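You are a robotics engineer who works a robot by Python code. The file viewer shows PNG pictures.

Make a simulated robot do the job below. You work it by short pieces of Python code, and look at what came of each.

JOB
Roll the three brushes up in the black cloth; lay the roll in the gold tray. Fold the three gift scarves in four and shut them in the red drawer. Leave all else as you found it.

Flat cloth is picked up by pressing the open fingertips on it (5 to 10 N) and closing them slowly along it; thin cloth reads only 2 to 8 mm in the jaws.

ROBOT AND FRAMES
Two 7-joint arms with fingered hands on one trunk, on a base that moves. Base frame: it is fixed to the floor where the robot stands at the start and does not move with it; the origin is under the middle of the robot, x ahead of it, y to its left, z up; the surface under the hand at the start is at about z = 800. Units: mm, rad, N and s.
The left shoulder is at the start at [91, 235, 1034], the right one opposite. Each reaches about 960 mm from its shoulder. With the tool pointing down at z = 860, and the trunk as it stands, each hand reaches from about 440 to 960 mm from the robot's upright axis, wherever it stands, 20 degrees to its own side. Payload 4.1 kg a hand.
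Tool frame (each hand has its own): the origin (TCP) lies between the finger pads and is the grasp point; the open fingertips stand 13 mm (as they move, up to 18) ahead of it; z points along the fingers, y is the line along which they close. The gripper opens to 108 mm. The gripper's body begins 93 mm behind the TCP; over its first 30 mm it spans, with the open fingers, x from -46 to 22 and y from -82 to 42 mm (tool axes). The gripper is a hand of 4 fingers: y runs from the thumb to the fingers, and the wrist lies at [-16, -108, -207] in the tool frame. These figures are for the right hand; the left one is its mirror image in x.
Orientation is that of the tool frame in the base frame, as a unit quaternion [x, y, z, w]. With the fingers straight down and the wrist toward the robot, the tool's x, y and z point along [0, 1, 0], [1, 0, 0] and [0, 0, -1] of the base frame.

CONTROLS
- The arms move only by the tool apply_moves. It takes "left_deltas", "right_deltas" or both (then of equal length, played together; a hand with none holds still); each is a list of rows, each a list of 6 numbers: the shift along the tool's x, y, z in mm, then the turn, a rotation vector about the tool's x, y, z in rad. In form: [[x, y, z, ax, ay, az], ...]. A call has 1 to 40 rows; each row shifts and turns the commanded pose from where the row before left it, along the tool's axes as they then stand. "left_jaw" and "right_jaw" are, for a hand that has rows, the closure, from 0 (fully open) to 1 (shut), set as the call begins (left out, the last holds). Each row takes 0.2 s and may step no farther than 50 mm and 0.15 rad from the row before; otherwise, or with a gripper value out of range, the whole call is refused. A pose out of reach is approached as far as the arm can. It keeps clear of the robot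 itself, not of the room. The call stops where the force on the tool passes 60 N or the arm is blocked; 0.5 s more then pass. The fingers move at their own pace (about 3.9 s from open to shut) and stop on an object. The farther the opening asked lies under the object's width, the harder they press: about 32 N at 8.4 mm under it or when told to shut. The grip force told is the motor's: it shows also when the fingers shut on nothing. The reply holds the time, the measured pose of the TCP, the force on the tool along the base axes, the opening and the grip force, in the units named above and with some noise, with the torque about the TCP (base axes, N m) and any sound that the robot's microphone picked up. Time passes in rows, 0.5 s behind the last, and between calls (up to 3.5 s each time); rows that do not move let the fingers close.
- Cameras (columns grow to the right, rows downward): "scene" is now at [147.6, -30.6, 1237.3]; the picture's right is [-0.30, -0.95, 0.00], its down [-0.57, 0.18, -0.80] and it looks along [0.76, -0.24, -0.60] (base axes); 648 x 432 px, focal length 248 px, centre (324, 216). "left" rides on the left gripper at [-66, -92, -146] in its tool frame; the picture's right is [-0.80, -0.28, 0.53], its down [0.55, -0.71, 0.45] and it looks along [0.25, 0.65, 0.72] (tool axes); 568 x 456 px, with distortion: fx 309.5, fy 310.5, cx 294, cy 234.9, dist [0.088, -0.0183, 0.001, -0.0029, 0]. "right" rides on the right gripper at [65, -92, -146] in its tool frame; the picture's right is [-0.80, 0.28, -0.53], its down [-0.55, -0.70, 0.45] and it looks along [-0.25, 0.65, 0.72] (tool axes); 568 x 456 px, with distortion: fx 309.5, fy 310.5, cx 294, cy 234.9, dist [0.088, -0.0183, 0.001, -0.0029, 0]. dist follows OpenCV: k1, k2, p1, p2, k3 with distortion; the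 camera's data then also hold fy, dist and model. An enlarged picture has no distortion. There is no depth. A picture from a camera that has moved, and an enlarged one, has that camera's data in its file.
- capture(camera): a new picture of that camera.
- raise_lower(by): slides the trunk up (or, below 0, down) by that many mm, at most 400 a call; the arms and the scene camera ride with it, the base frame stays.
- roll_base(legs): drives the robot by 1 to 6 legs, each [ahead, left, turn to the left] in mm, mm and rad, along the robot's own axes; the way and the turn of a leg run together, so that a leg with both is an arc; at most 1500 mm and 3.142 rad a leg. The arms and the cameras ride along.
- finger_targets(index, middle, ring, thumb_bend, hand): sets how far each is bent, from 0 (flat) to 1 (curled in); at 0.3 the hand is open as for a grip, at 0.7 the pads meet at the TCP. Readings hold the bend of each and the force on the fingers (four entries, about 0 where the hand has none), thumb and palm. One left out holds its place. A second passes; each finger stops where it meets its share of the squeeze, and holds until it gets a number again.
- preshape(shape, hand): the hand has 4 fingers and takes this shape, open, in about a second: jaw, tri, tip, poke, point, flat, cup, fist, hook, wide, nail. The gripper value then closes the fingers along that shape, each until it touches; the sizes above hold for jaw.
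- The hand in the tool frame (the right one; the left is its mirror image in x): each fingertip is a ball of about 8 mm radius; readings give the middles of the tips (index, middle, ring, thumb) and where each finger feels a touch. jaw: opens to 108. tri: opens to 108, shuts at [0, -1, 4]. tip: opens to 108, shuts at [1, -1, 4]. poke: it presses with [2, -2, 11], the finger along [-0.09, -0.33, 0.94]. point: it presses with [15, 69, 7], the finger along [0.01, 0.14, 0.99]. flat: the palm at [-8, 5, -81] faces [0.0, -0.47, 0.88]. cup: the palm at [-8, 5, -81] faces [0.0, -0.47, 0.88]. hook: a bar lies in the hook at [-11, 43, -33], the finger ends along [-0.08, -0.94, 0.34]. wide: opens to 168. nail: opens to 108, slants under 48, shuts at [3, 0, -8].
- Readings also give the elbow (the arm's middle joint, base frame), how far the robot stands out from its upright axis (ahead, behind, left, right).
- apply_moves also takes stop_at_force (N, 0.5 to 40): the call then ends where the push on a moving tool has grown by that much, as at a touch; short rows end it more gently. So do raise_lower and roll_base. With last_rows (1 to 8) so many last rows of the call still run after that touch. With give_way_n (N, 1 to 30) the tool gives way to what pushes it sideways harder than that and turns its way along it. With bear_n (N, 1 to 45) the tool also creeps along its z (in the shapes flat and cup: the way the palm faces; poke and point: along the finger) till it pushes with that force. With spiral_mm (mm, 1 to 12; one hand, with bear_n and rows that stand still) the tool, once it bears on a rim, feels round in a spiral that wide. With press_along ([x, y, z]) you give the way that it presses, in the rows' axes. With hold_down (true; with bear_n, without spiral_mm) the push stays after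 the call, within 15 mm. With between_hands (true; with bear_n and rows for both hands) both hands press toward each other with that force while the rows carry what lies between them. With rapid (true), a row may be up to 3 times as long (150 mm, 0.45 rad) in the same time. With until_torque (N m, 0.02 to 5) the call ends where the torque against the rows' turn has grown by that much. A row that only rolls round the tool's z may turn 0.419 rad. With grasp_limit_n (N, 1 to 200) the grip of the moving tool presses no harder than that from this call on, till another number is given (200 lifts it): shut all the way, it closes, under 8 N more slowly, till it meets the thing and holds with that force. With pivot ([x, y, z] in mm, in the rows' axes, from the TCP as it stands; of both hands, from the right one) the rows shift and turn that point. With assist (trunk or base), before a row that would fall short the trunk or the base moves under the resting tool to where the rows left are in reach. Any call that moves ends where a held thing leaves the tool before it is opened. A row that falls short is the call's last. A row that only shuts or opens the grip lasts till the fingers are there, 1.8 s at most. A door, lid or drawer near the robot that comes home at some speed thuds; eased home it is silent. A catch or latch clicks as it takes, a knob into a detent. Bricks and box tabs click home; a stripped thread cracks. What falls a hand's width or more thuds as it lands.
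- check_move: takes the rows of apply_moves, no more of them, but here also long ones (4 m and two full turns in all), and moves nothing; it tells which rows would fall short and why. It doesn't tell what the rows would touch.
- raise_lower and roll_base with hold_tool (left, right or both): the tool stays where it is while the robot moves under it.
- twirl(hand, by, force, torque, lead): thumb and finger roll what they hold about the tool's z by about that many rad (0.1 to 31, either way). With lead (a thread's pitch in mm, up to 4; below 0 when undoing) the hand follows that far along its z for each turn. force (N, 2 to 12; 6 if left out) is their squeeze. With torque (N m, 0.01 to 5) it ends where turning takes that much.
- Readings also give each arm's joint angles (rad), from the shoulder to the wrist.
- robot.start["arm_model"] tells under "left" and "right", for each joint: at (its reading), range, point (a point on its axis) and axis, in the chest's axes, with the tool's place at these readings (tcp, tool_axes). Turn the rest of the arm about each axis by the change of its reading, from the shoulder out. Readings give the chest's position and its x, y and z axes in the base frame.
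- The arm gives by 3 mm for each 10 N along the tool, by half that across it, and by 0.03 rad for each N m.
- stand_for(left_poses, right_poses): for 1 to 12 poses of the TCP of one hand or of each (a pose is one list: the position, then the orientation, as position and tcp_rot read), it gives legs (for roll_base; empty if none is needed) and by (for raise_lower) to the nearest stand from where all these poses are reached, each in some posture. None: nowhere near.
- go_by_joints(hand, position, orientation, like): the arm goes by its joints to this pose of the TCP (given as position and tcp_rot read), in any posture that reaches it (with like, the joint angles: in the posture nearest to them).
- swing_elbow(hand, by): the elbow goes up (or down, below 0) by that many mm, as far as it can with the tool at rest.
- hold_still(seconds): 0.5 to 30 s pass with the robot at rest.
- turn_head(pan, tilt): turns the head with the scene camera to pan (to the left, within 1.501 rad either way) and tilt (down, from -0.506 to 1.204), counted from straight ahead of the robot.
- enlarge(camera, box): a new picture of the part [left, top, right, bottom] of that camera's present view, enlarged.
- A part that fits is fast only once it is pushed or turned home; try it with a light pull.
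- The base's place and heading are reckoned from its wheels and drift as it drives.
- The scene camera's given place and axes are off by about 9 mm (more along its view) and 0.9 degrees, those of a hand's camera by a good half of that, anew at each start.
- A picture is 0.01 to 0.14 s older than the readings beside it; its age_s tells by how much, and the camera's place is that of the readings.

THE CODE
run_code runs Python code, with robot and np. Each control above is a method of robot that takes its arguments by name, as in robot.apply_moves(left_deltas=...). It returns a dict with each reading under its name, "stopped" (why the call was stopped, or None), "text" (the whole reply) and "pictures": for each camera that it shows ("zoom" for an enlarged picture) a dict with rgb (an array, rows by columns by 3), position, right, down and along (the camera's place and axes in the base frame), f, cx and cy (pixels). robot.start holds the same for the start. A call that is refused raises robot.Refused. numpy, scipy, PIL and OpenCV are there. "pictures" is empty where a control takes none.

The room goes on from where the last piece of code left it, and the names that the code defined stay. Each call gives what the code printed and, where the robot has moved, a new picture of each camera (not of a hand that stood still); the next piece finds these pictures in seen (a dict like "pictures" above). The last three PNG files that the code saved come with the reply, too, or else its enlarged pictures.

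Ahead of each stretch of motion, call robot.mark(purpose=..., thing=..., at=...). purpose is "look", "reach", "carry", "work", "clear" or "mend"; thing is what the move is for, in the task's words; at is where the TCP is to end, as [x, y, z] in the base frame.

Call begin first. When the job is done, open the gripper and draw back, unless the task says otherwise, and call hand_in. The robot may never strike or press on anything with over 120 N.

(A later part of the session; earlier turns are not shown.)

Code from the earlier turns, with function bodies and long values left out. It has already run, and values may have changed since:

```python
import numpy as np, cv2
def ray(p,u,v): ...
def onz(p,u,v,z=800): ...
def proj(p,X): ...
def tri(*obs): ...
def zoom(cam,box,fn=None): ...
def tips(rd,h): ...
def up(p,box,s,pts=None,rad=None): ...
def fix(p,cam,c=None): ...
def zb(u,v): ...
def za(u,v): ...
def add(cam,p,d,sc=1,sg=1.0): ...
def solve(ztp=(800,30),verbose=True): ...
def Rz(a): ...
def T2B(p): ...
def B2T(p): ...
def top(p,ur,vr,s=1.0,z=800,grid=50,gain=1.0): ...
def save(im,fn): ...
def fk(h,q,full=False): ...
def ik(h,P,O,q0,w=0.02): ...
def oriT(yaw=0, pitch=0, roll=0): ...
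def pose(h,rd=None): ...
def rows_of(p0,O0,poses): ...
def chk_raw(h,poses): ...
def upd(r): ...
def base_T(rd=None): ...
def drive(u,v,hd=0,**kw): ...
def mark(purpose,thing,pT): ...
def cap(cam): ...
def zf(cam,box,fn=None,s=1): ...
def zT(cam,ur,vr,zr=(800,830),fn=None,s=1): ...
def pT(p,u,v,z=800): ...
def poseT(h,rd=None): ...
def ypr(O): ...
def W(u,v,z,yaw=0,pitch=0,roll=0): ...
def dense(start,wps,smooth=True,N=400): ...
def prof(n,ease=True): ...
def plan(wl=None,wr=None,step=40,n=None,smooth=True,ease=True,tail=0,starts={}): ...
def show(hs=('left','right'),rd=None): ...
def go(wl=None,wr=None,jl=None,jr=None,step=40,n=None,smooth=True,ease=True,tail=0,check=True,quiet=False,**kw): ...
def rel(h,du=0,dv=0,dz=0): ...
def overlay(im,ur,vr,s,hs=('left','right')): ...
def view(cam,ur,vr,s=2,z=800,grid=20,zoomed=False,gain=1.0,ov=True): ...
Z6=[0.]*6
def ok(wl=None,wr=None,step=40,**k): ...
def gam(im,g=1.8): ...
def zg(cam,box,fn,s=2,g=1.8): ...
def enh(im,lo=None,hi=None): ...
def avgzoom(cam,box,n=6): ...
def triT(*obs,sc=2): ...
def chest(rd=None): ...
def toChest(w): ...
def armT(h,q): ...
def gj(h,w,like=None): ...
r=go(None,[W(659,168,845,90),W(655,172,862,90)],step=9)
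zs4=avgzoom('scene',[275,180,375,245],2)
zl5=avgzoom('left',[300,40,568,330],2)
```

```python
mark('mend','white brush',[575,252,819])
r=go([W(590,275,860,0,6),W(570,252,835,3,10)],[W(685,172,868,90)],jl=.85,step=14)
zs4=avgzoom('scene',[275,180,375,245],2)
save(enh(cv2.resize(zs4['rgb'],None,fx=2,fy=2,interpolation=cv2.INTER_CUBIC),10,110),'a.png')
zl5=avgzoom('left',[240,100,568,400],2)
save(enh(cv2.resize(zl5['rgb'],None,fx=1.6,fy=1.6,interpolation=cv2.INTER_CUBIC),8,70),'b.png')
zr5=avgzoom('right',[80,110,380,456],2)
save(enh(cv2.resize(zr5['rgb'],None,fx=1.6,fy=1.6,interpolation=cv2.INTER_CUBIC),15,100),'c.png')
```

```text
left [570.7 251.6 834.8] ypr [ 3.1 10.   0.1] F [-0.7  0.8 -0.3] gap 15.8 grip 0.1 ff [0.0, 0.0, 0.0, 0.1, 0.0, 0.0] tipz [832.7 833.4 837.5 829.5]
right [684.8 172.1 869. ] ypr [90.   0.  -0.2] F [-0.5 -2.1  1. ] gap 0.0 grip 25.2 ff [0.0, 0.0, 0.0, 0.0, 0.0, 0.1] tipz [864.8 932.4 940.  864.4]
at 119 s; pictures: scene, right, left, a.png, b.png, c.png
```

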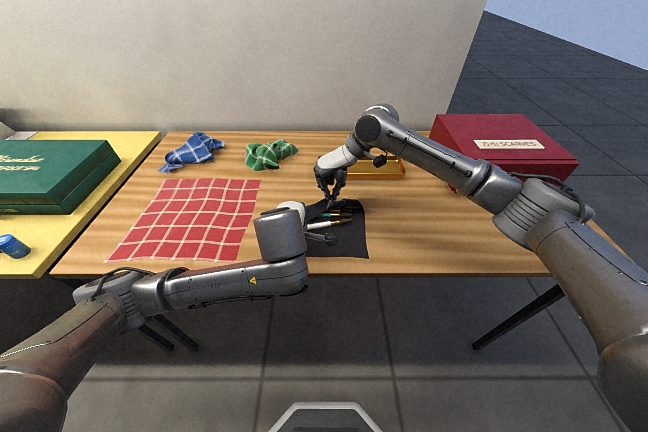

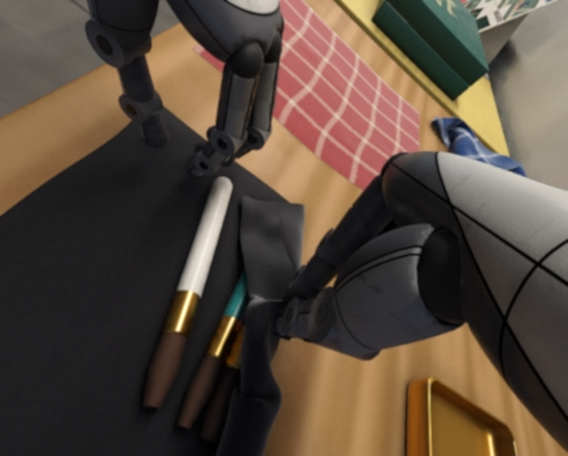

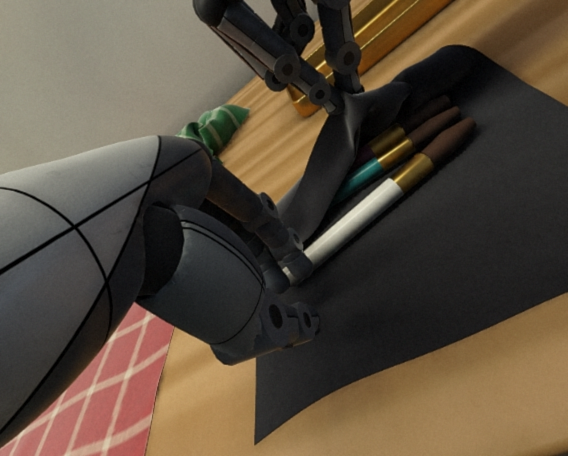

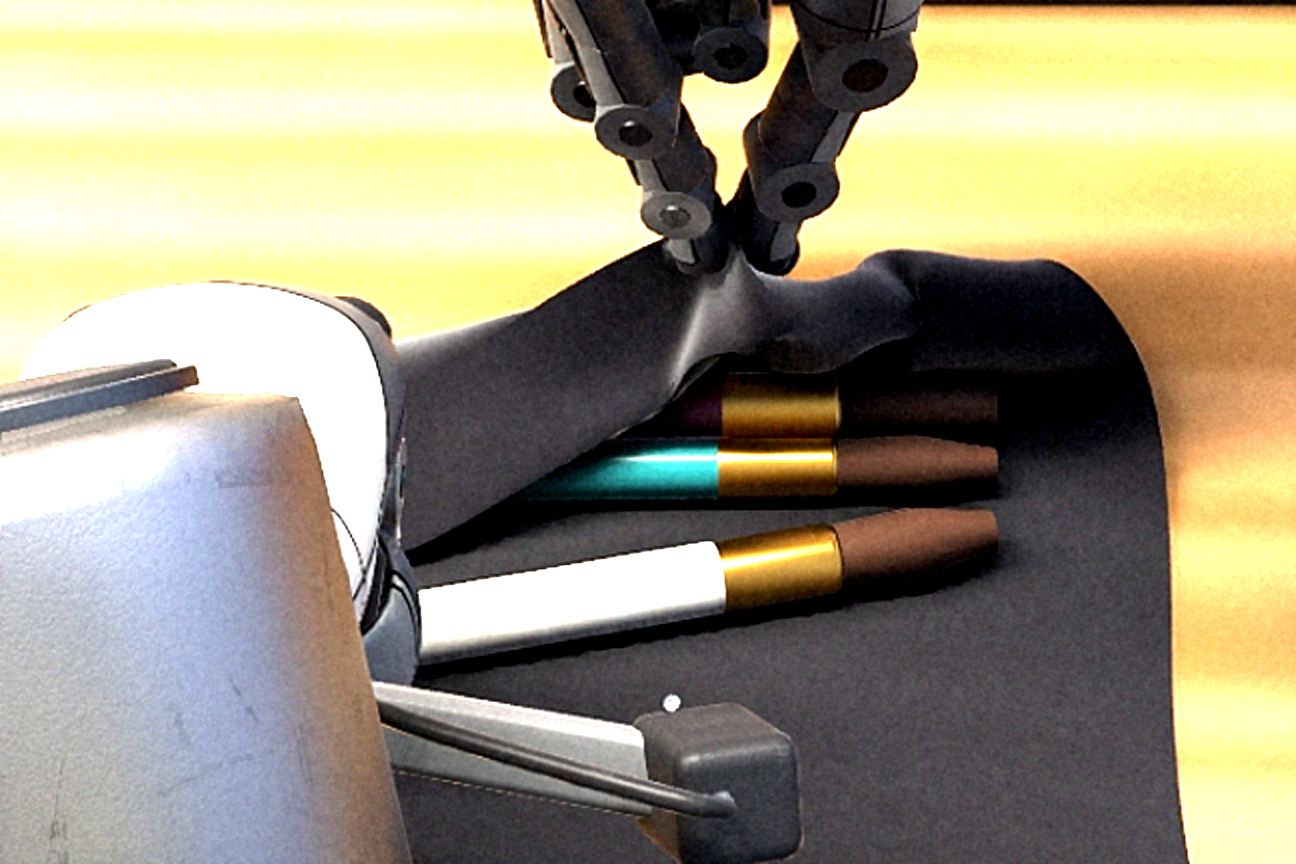

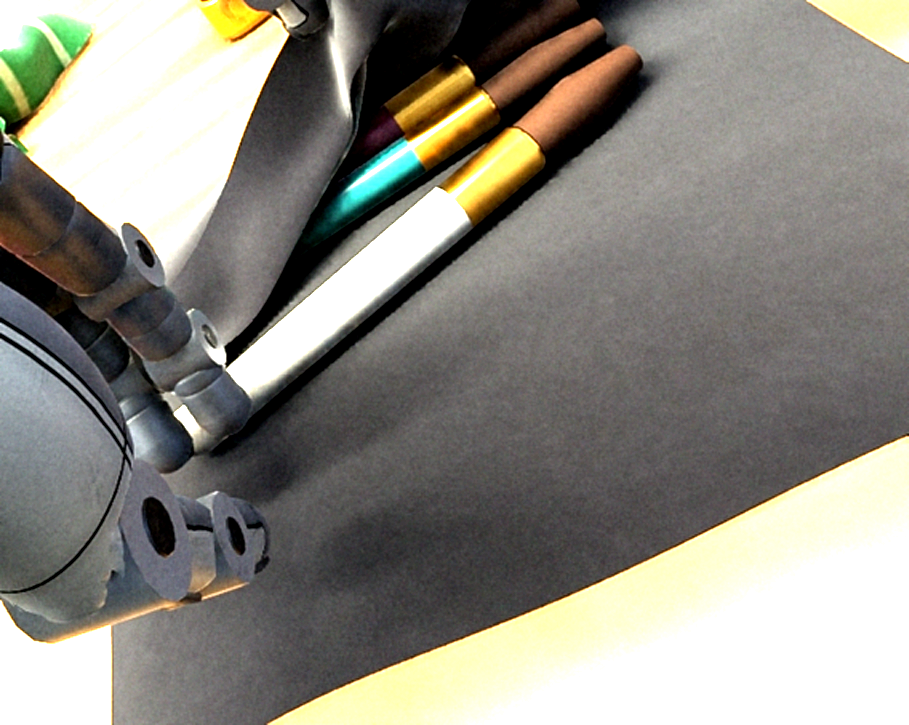

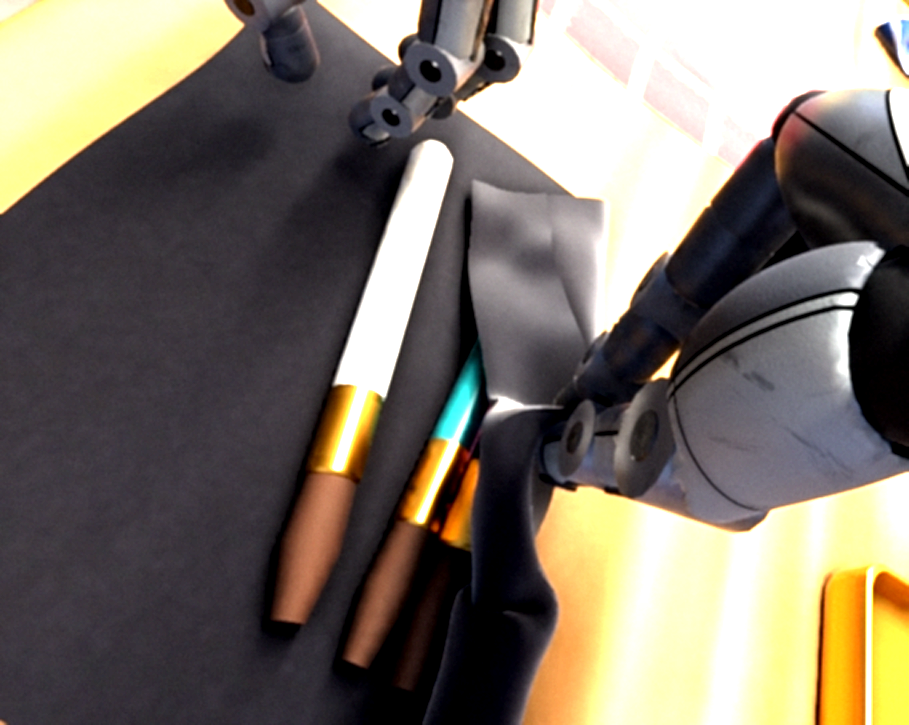

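```python
mark('mend','white brush',[612,240,817])
go([W(572,240,817.5,0,8)],None,n=4,quiet=True)
r=go([W(611,240,817.5,0,8)],None,n=10)
zl5=avgzoom('left',[240,100,568,400],2)
save(enh(cv2.resize(zl5['rgb'],None,fx=1.6,fy=1.6,interpolation=cv2.INTER_CUBIC),8,70),'b.png')
zr5=avgzoom('right',[80,110,380,456],2)
save(enh(cv2.resize(zr5['rgb'],None,fx=1.8,fy=1.8,interpolation=cv2.INTER_CUBIC),15,100),'c.png')
save(overlay(enh(top(zr5,(570,730),(50,330),3.5,810,20),5,130),(570,730),(50,330),3.5),'a.png')
```

```text
left [611.4 240.4 818.4] ypr [-0.1  7.9  0.4] F [-0.2 -1.6 -0.4] gap 15.8 grip 0.0 ff [0.0, 0.0, 0.0, 0.0, 0.0, 0.0] tipz [815.6 816.4 820.6 813.7]
at 122 s; pictures: scene, left, b.png, c.png, a.png
```

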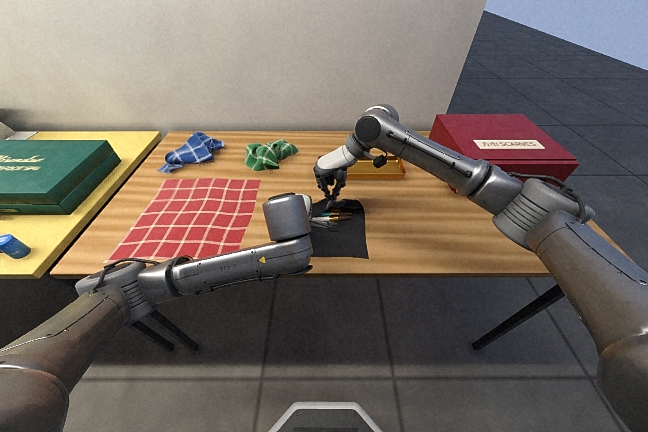

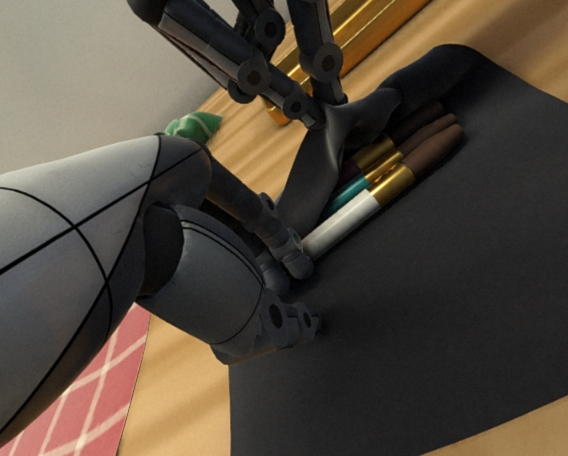

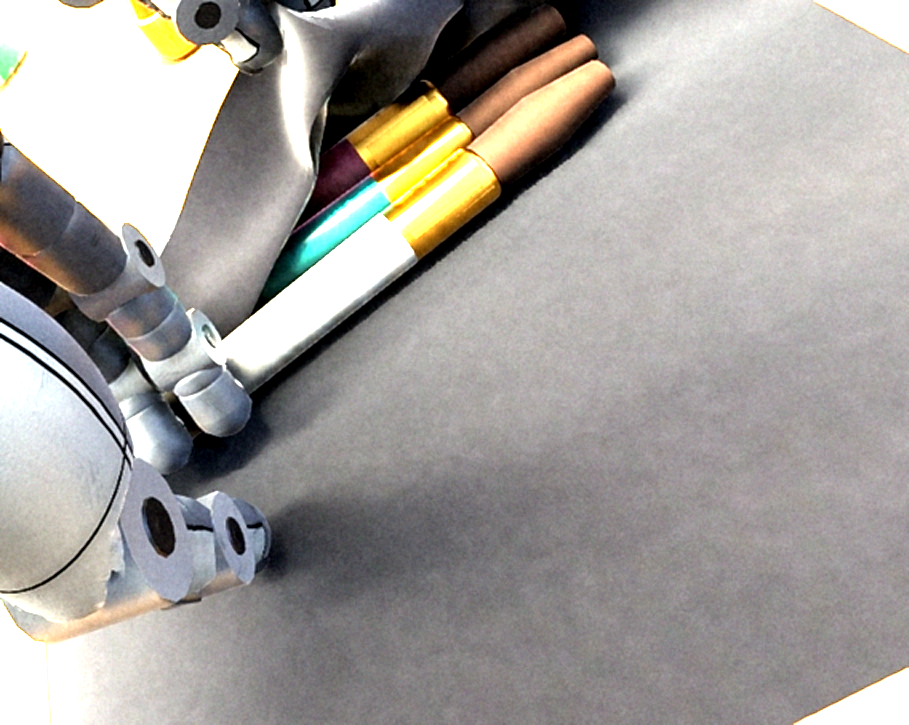

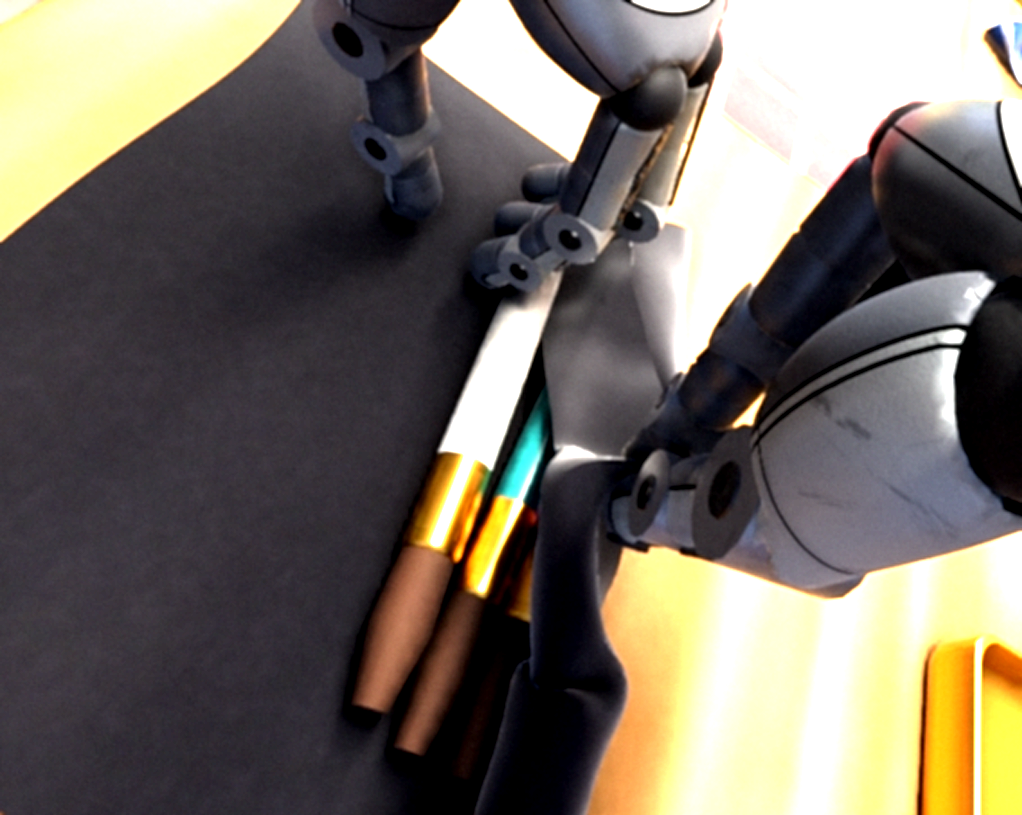

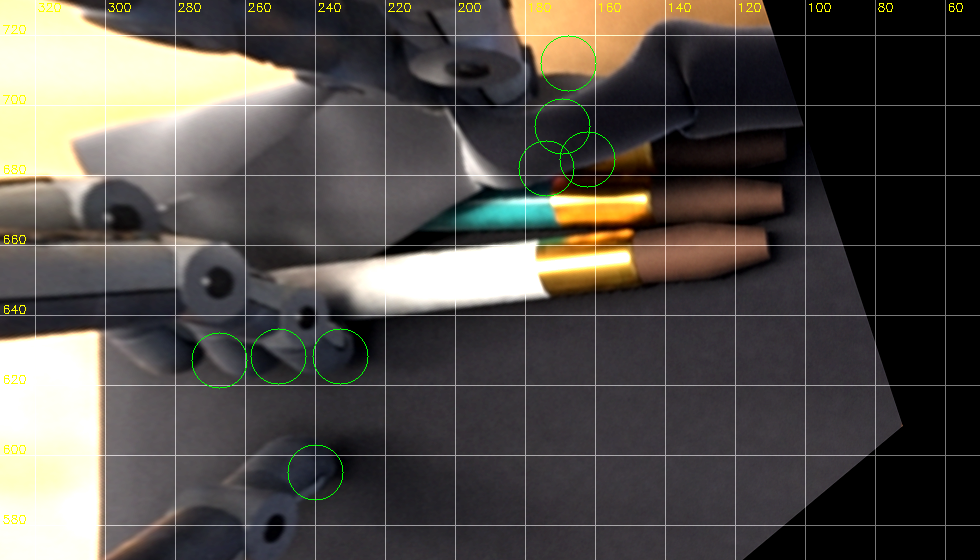

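```python
go([W(624,240,817.5,0,8)],[W(690,172,868,90)],n=5)
mark('clear','white brush',[590,330,870])
r=go([W(606,244,824,0,8),W(590,330,870,-30,5)],None,step=25)
zs4=avgzoom('scene',[275,180,375,245],2)
save(enh(cv2.resize(zs4['rgb'],None,fx=2,fy=2,interpolation=cv2.INTER_CUBIC),10,110),'a.png')
zl5=avgzoom('left',[280,40,568,330],2)
save(enh(cv2.resize(zl5['rgb'],None,fx=1.8,fy=1.8,interpolation=cv2.INTER_CUBIC),8,70),'b.png')
zr5=avgzoom('right',[80,110,380,456],2)
save(enh(cv2.resize(zr5['rgb'],None,fx=1.8,fy=1.8,interpolation=cv2.INTER_CUBIC),15,100),'c.png')
```

```text
left [623.8 240.6 817.6] ypr [-0.   7.9 -0.2] F [-0.3 -1.4  0.5] gap 15.4 grip 0.0 ff [0.1, 0.7, 0.0, 0.1, 0.0, 0.0] tipz [814.9 815.7 819.6 812.9]
right [690.2 172.  868.2] ypr [90.  -0.1  0.5] F [-1.6 -0.8  0.1] gap 0.0 grip 25.0 ff [0.0, 0.1, 0.0, 0.0, 0.0, 0.0] tipz [864.  931.5 938.9 863.6]
left [589.2 329.7 869.1] ypr [-29.8   5.2  -0.2] F [-0.5 -1.4  0.1] gap 16.3 grip 0.0 ff [0.1, 0.0, 0.0, 0.0, 0.1, 0.1] tipz [865.6 866.7 870.3 865.2]
at 127 s; pictures: scene, right, left, a.png, b.png, c.png
```

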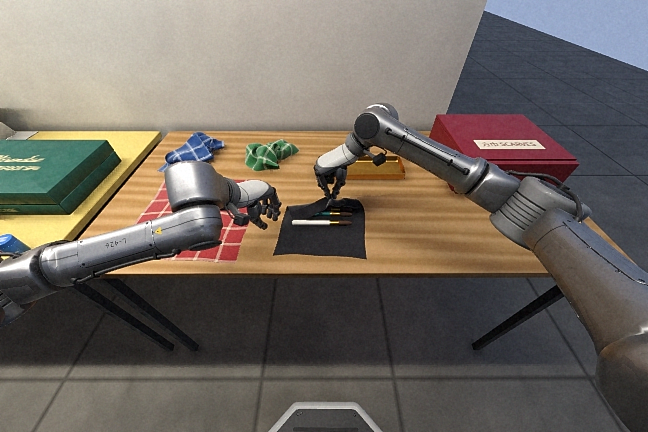

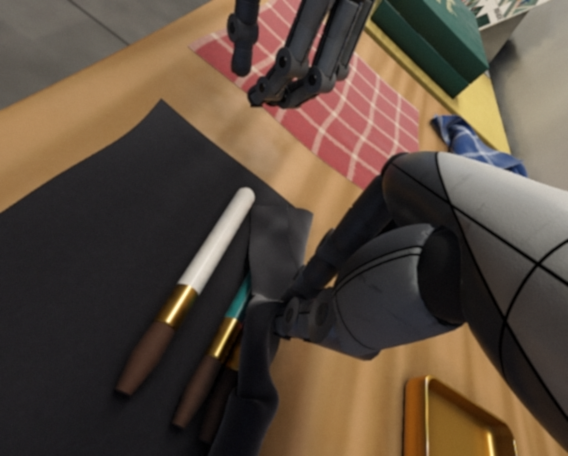

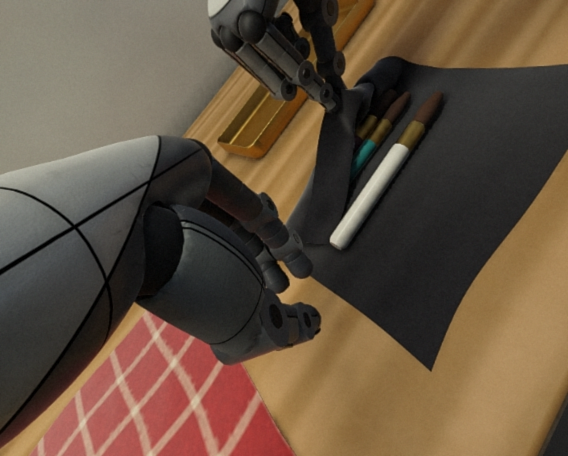

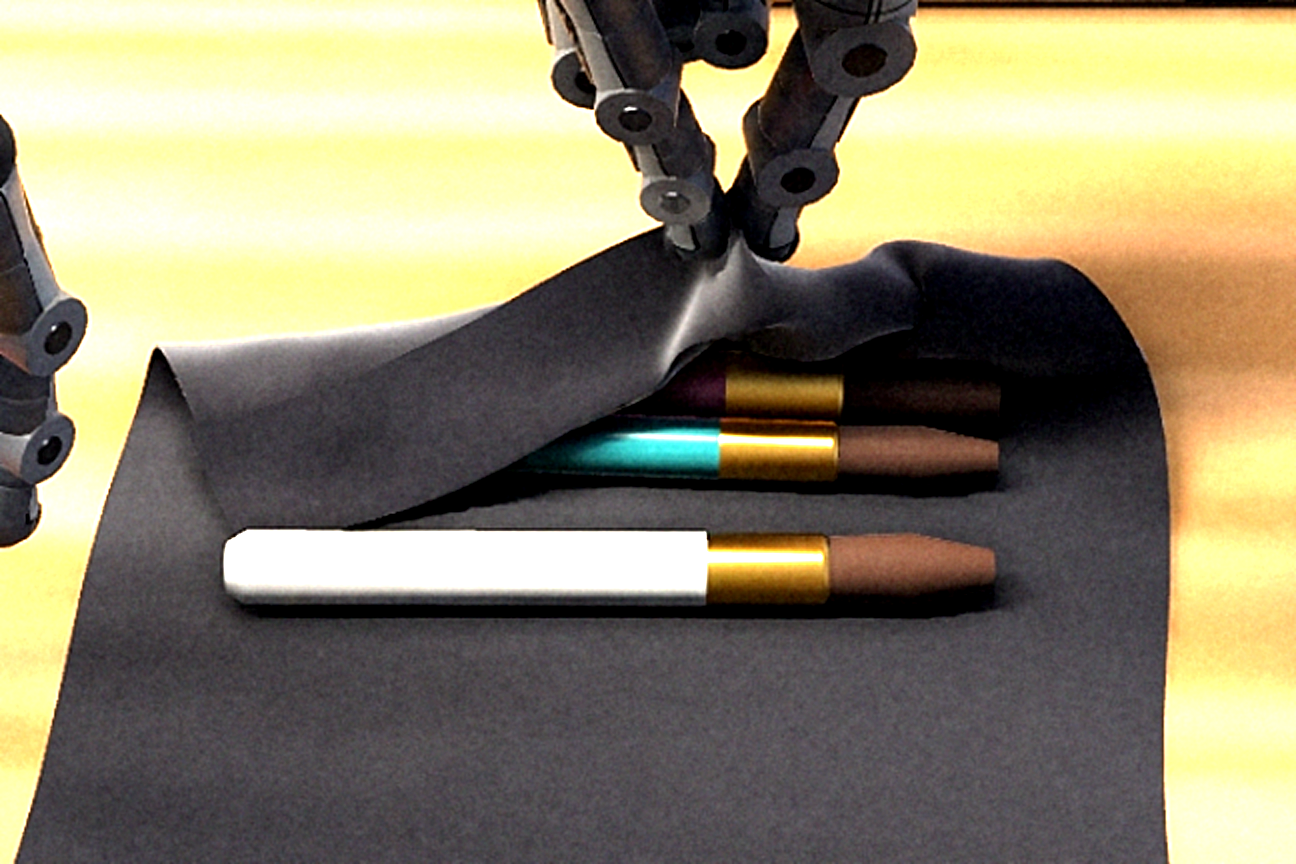

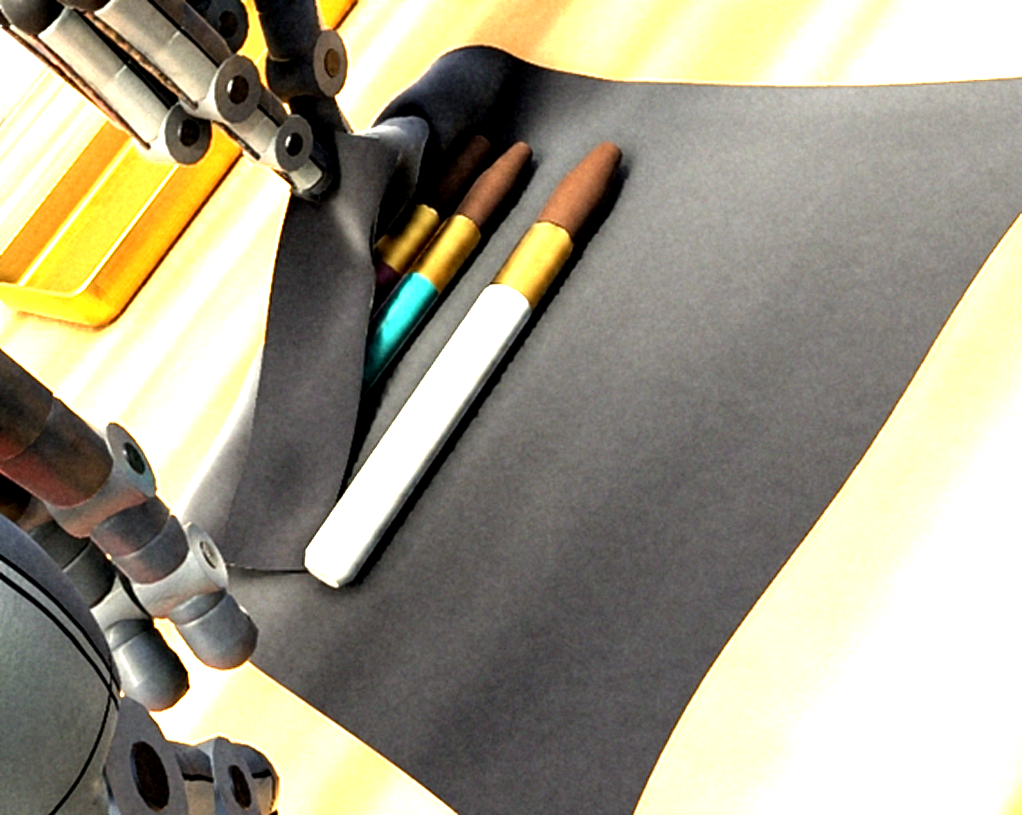

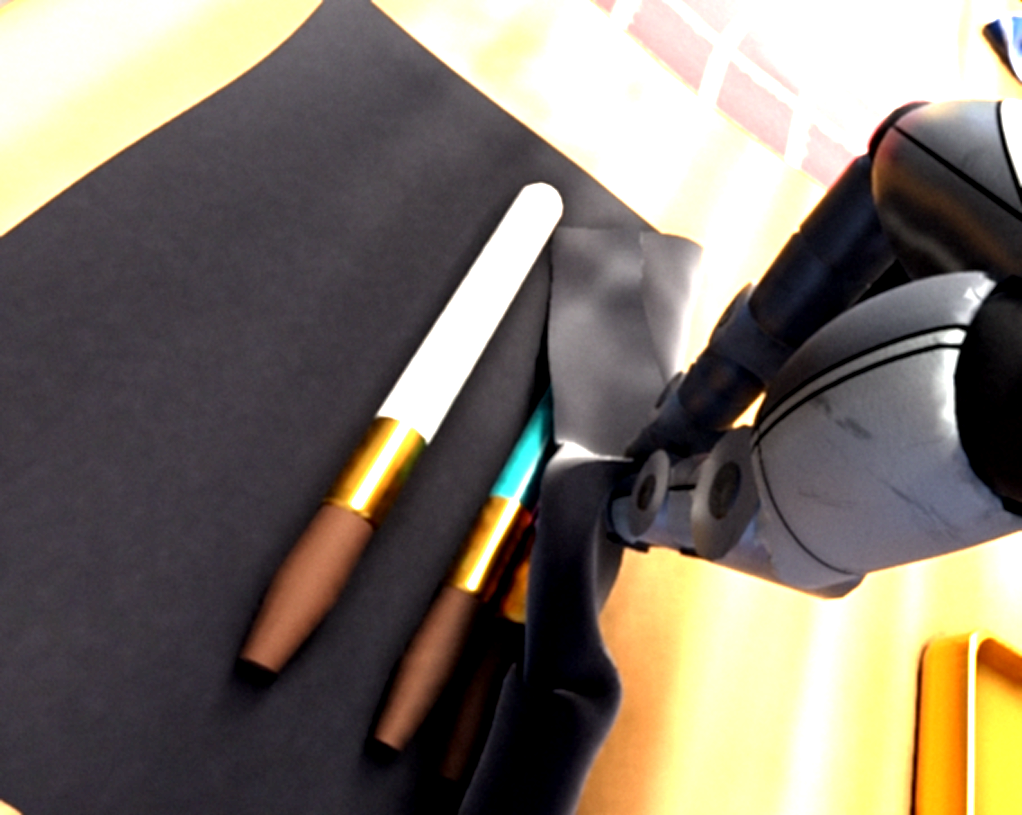

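```python
def t18(*obs): return triT(*[(p,u/s,v/s) for p,u,v,s in obs],sc=1)
print('fold L',t18((zr5,553,228,1.8),(zs4,228,531,2)))
print('hem L',t18((zr5,641,233,1.8),(zl5,229,566,1.8)))
print('loop L',t18((zr5,700,246,1.8),(zs4,158,348,2)))
print('white tip',t18((zr5,260,667,1.8),(zs4,995,567,2),(zl5,610,148,1.8)))
print('teal tip',t18((zr5,387,745,1.8),(zs4,998,460,2),(zl5,522,148,1.8)))
print('pink tip',t18((zr5,453,775,1.8),(zs4,998,395,2),(zl5,482,142,1.8)))
save(view('scene',(490,760),(30,350),3,810,20,True,gain=1.9),'a.png')
z_=avgzoom('right',[220,160,340,290],3)
save(enh(cv2.resize(z_['rgb'],None,fx=1.6,fy=1.6,interpolation=cv2.INTER_CUBIC),15,110),'b.png')
z2_=avgzoom('left',[270,170,390,290],3)
save(enh(cv2.resize(z2_['rgb'],None,fx=1.6,fy=1.6,interpolation=cv2.INTER_CUBIC),8,70),'c.png')
```

```text
fold L (array([649. , 278.1, 802.1]), [2.5, 2.5])
hem L (array([674.2, 288.9, 809.3]), [3.8, 3.8])
loop L (array([699.5, 299.9, 814.1]), [1.3, 1.3])
white tip (array([637.8, 109.1, 808.2]), [1.7, 1.1, 1.4])
teal tip (array([672.4, 105.9, 806.5]), [1.6, 1.5, 1.1])
pink tip (array([689.1, 105.2, 809.8]), [1.8, 1.0, 1.2])
at 127 s; pictures: a.png, b.png, c.png
```

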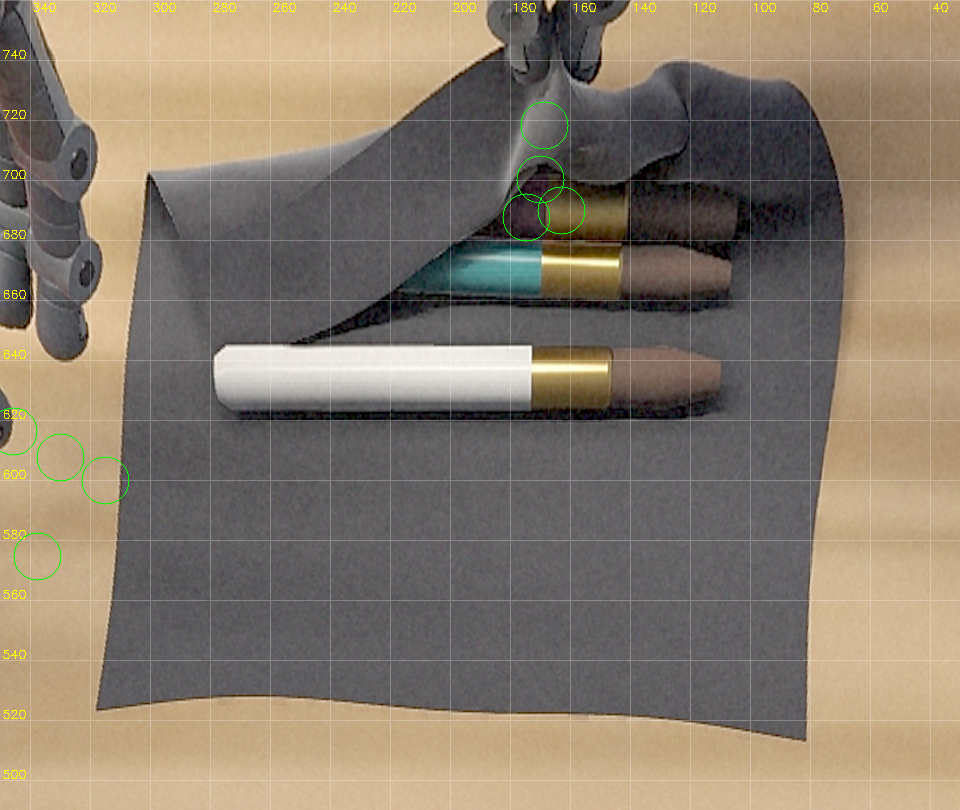

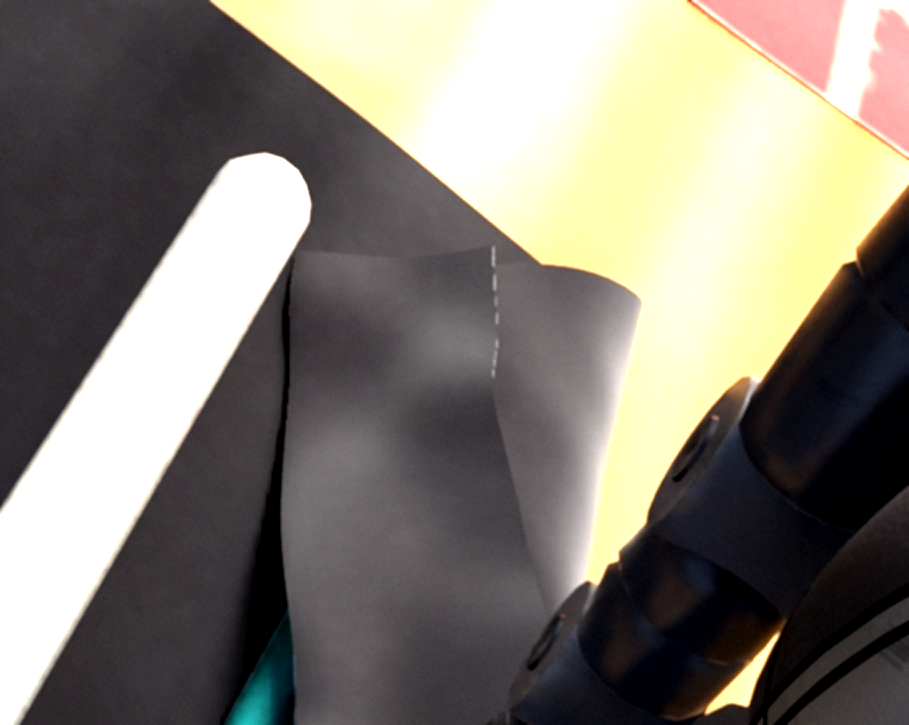

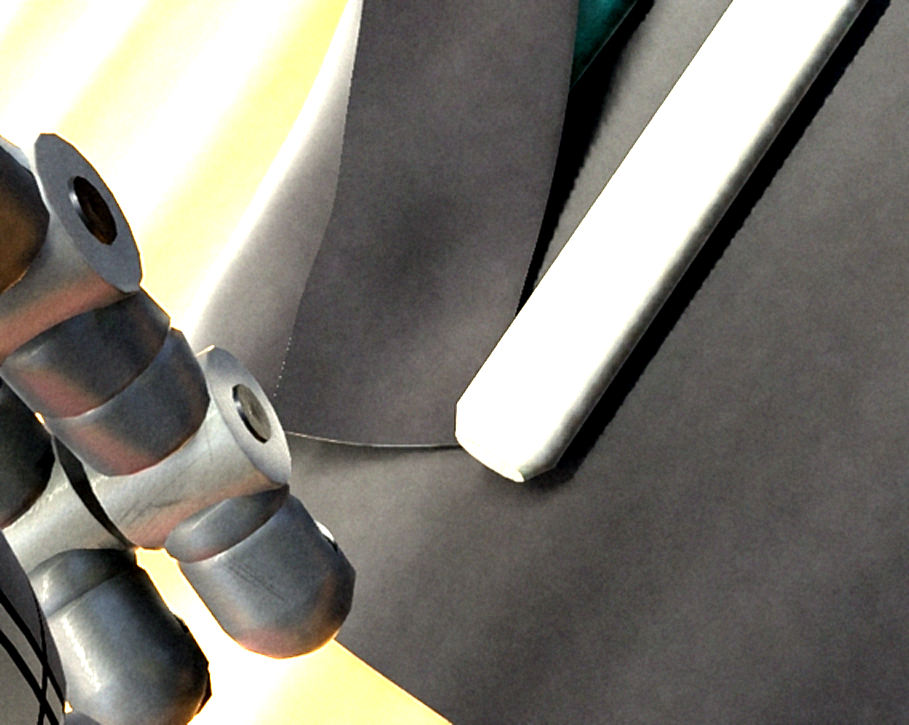

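```python
mark('mend','black cloth',[669,277,824])
r=upd(robot.preshape(shape='tip',hand='left'))
r=go([W(640,305,868,-70,10),W(669,277,845,-90,15)],[W(680,172,860,90,18)],jl=.68,step=18,tail=1)
print(r['left_fingertips'])
zs4=avgzoom('scene',[275,180,375,245],2)
save(enh(cv2.resize(zs4['rgb'],None,fx=2,fy=2,interpolation=cv2.INTER_CUBIC),10,110),'a.png')
save(view('left',(610,730),(200,340),6,815,10,True,gain=2),'b.png')
```

```text
left [669.8 276.3 845. ] ypr [-90.   15.    0.1] F [-0.2 -1.3 -0.2] gap 32.8 grip 0.1 ff [0.0, 0.1, 0.0, 0.1, 0.0, 0.1] tipz [846.4 892.8 900.6 835.9]
right [679.8 171.4 860.2] ypr [90.2 18.  -0.3] F [-1.2 -2.7  0. ] gap 0.0 grip 24.6 ff [0.1, 0.0, 0.0, 0.0, 0.0, 0.0] tipz [856.7 919.7 926.5 852.8]
[[0.6, 24.5, 5.1], [8.9, -4.3, -50.6], [27.0, -7.8, -59.6], [2.3, -25.8, 2.5]]
at 132 s; pictures: scene, right, left, a.png, b.png
```

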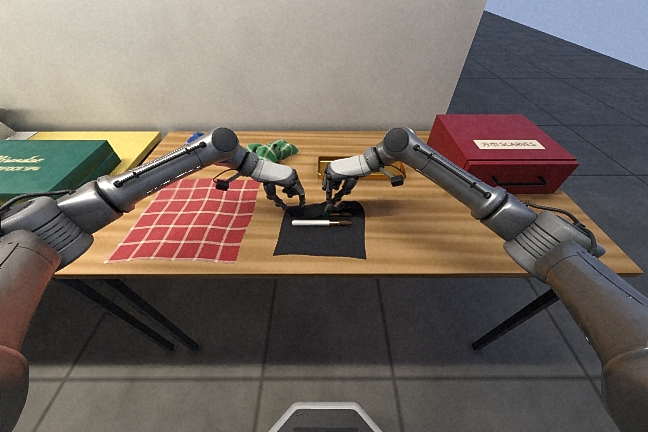

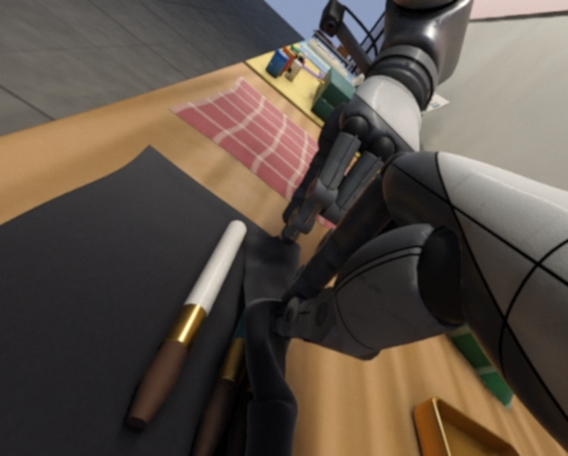

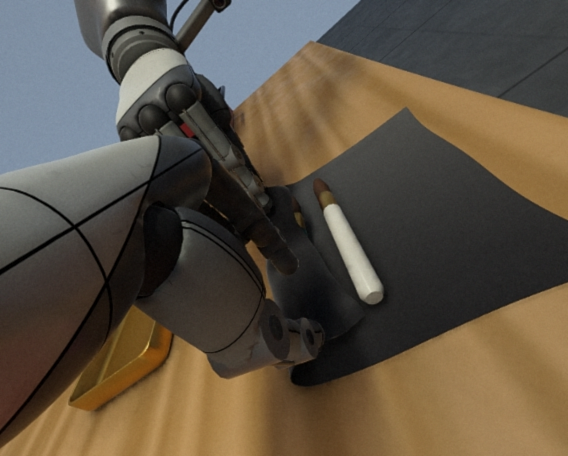

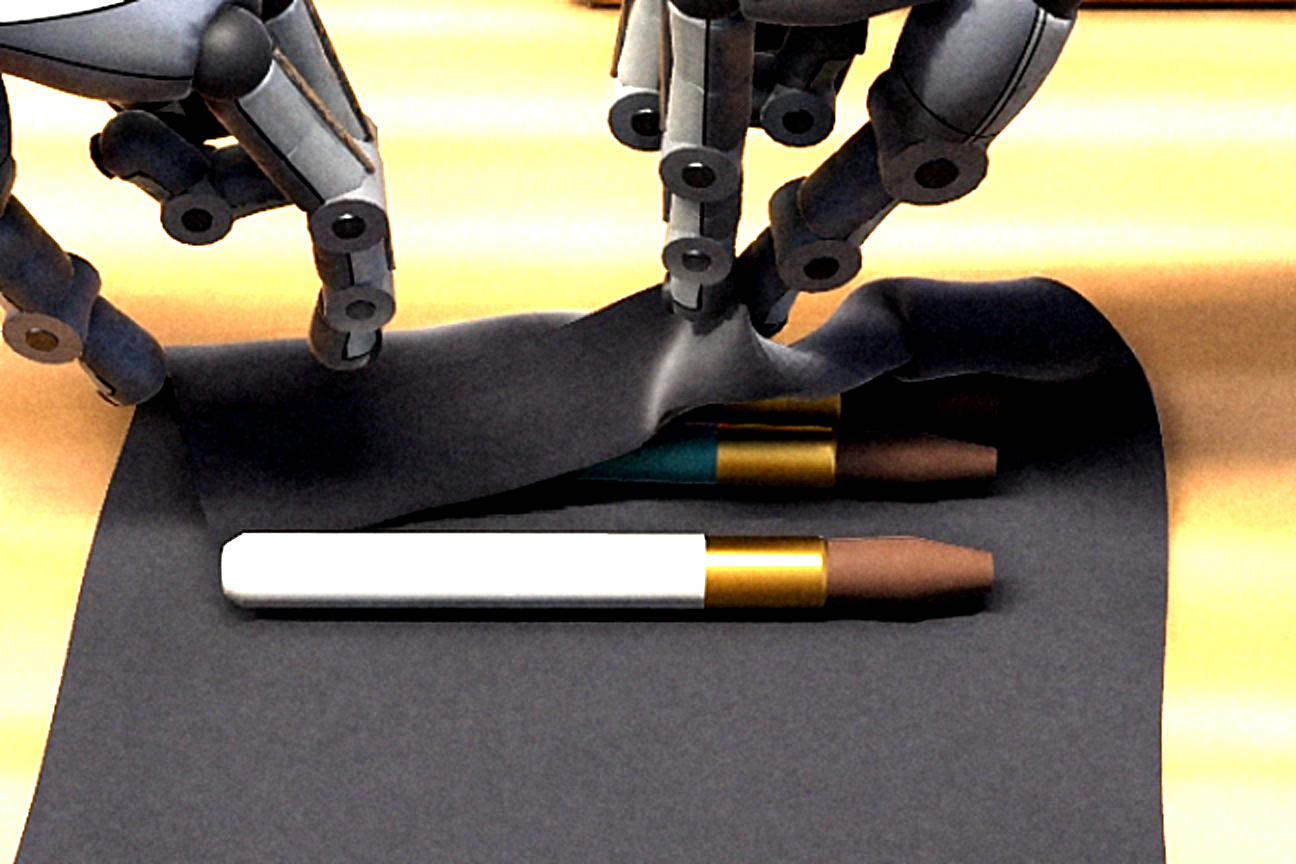

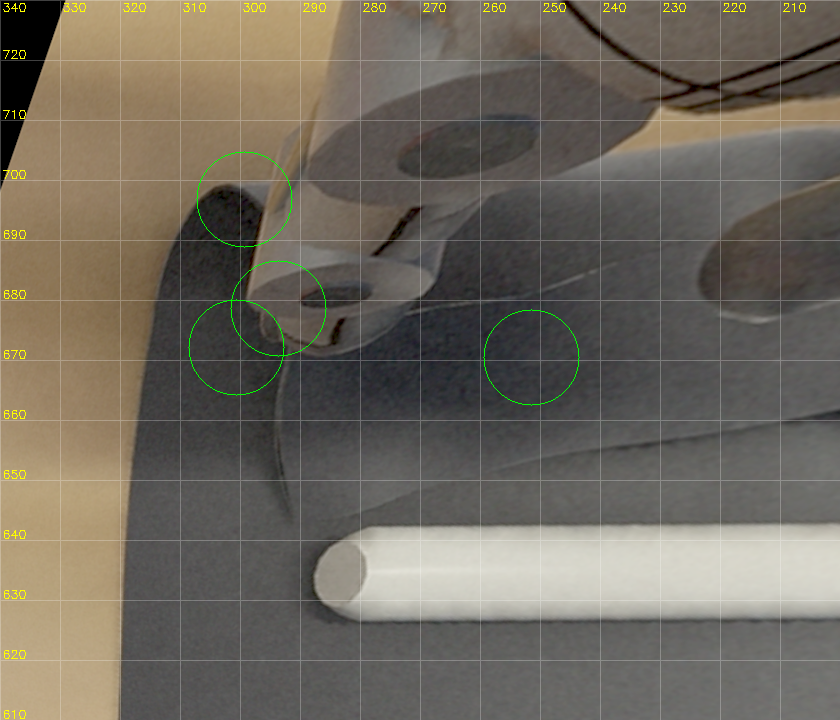

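```python
r=go([W(668,276,822,-90,15)],None,n=5,tail=1)
r=go([W(668,276.5,825,-90,15)],None,jl=1,n=6,ease=False,tail=2,grasp_limit_n=25);print(r['left_fingertips'])
r=go([W(668,278,835,-90,15),W(662,278,846,-90,15,-10)],[W(672,170,856,90,18,5)],n=5)
zs4=avgzoom('scene',[275,180,375,245],2)
save(enh(cv2.resize(zs4['rgb'],None,fx=2,fy=2,interpolation=cv2.INTER_CUBIC),10,110),'a.png')
z2_=avgzoom('left',[230,170,450,410],2)
save(enh(cv2.resize(z2_['rgb'],None,fx=1.6,fy=1.6,interpolation=cv2.INTER_CUBIC),8,70),'c.png')
```

```text
left [667.8 276.2 821.7] ypr [-90.   15.    0.1] F [-0.1 -1.1  0.6] gap 32.8 grip 0.1 ff [0.0, 0.0, 0.1, 0.0, 0.0, 0.0] tipz [823.1 869.5 877.3 812.6]
left [668.2 276.  824.7] ypr [-90.   15.    0.1] F [-2.1 -0.6  0.2] gap 0.0 grip 25.4 ff [0.1, 0.0, 0.0, 0.0, 0.0, 0.0] tipz [821.3 886.2 892.  819.9]
[[-1.7, 6.0, 5.1], [9.1, -2.7, -64.4], [26.8, -5.6, -71.1], [-1.6, -3.8, 4.0]]
left [662.  277.7 846.8] ypr [-90.2  15.2 -10.1] F [-0.2 -1.1 -0.3] gap 0.0 grip 2.9 ff [0.0, 0.0, 0.0, 0.1, 0.1, 0.0] tipz [844.6 904.1 908.3 842.5]
right [672.1 169.9 855.5] ypr [89.9 17.8  4.9] F [-2.7 -3.1  2.1] gap 0.0 grip 25.0 ff [0.1, 0.0, 0.1, 0.0, 0.0, 0.0] tipz [852.3 914.  919.2 848.2]
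at 140 s; pictures: scene, right, left, a.png, c.png
```

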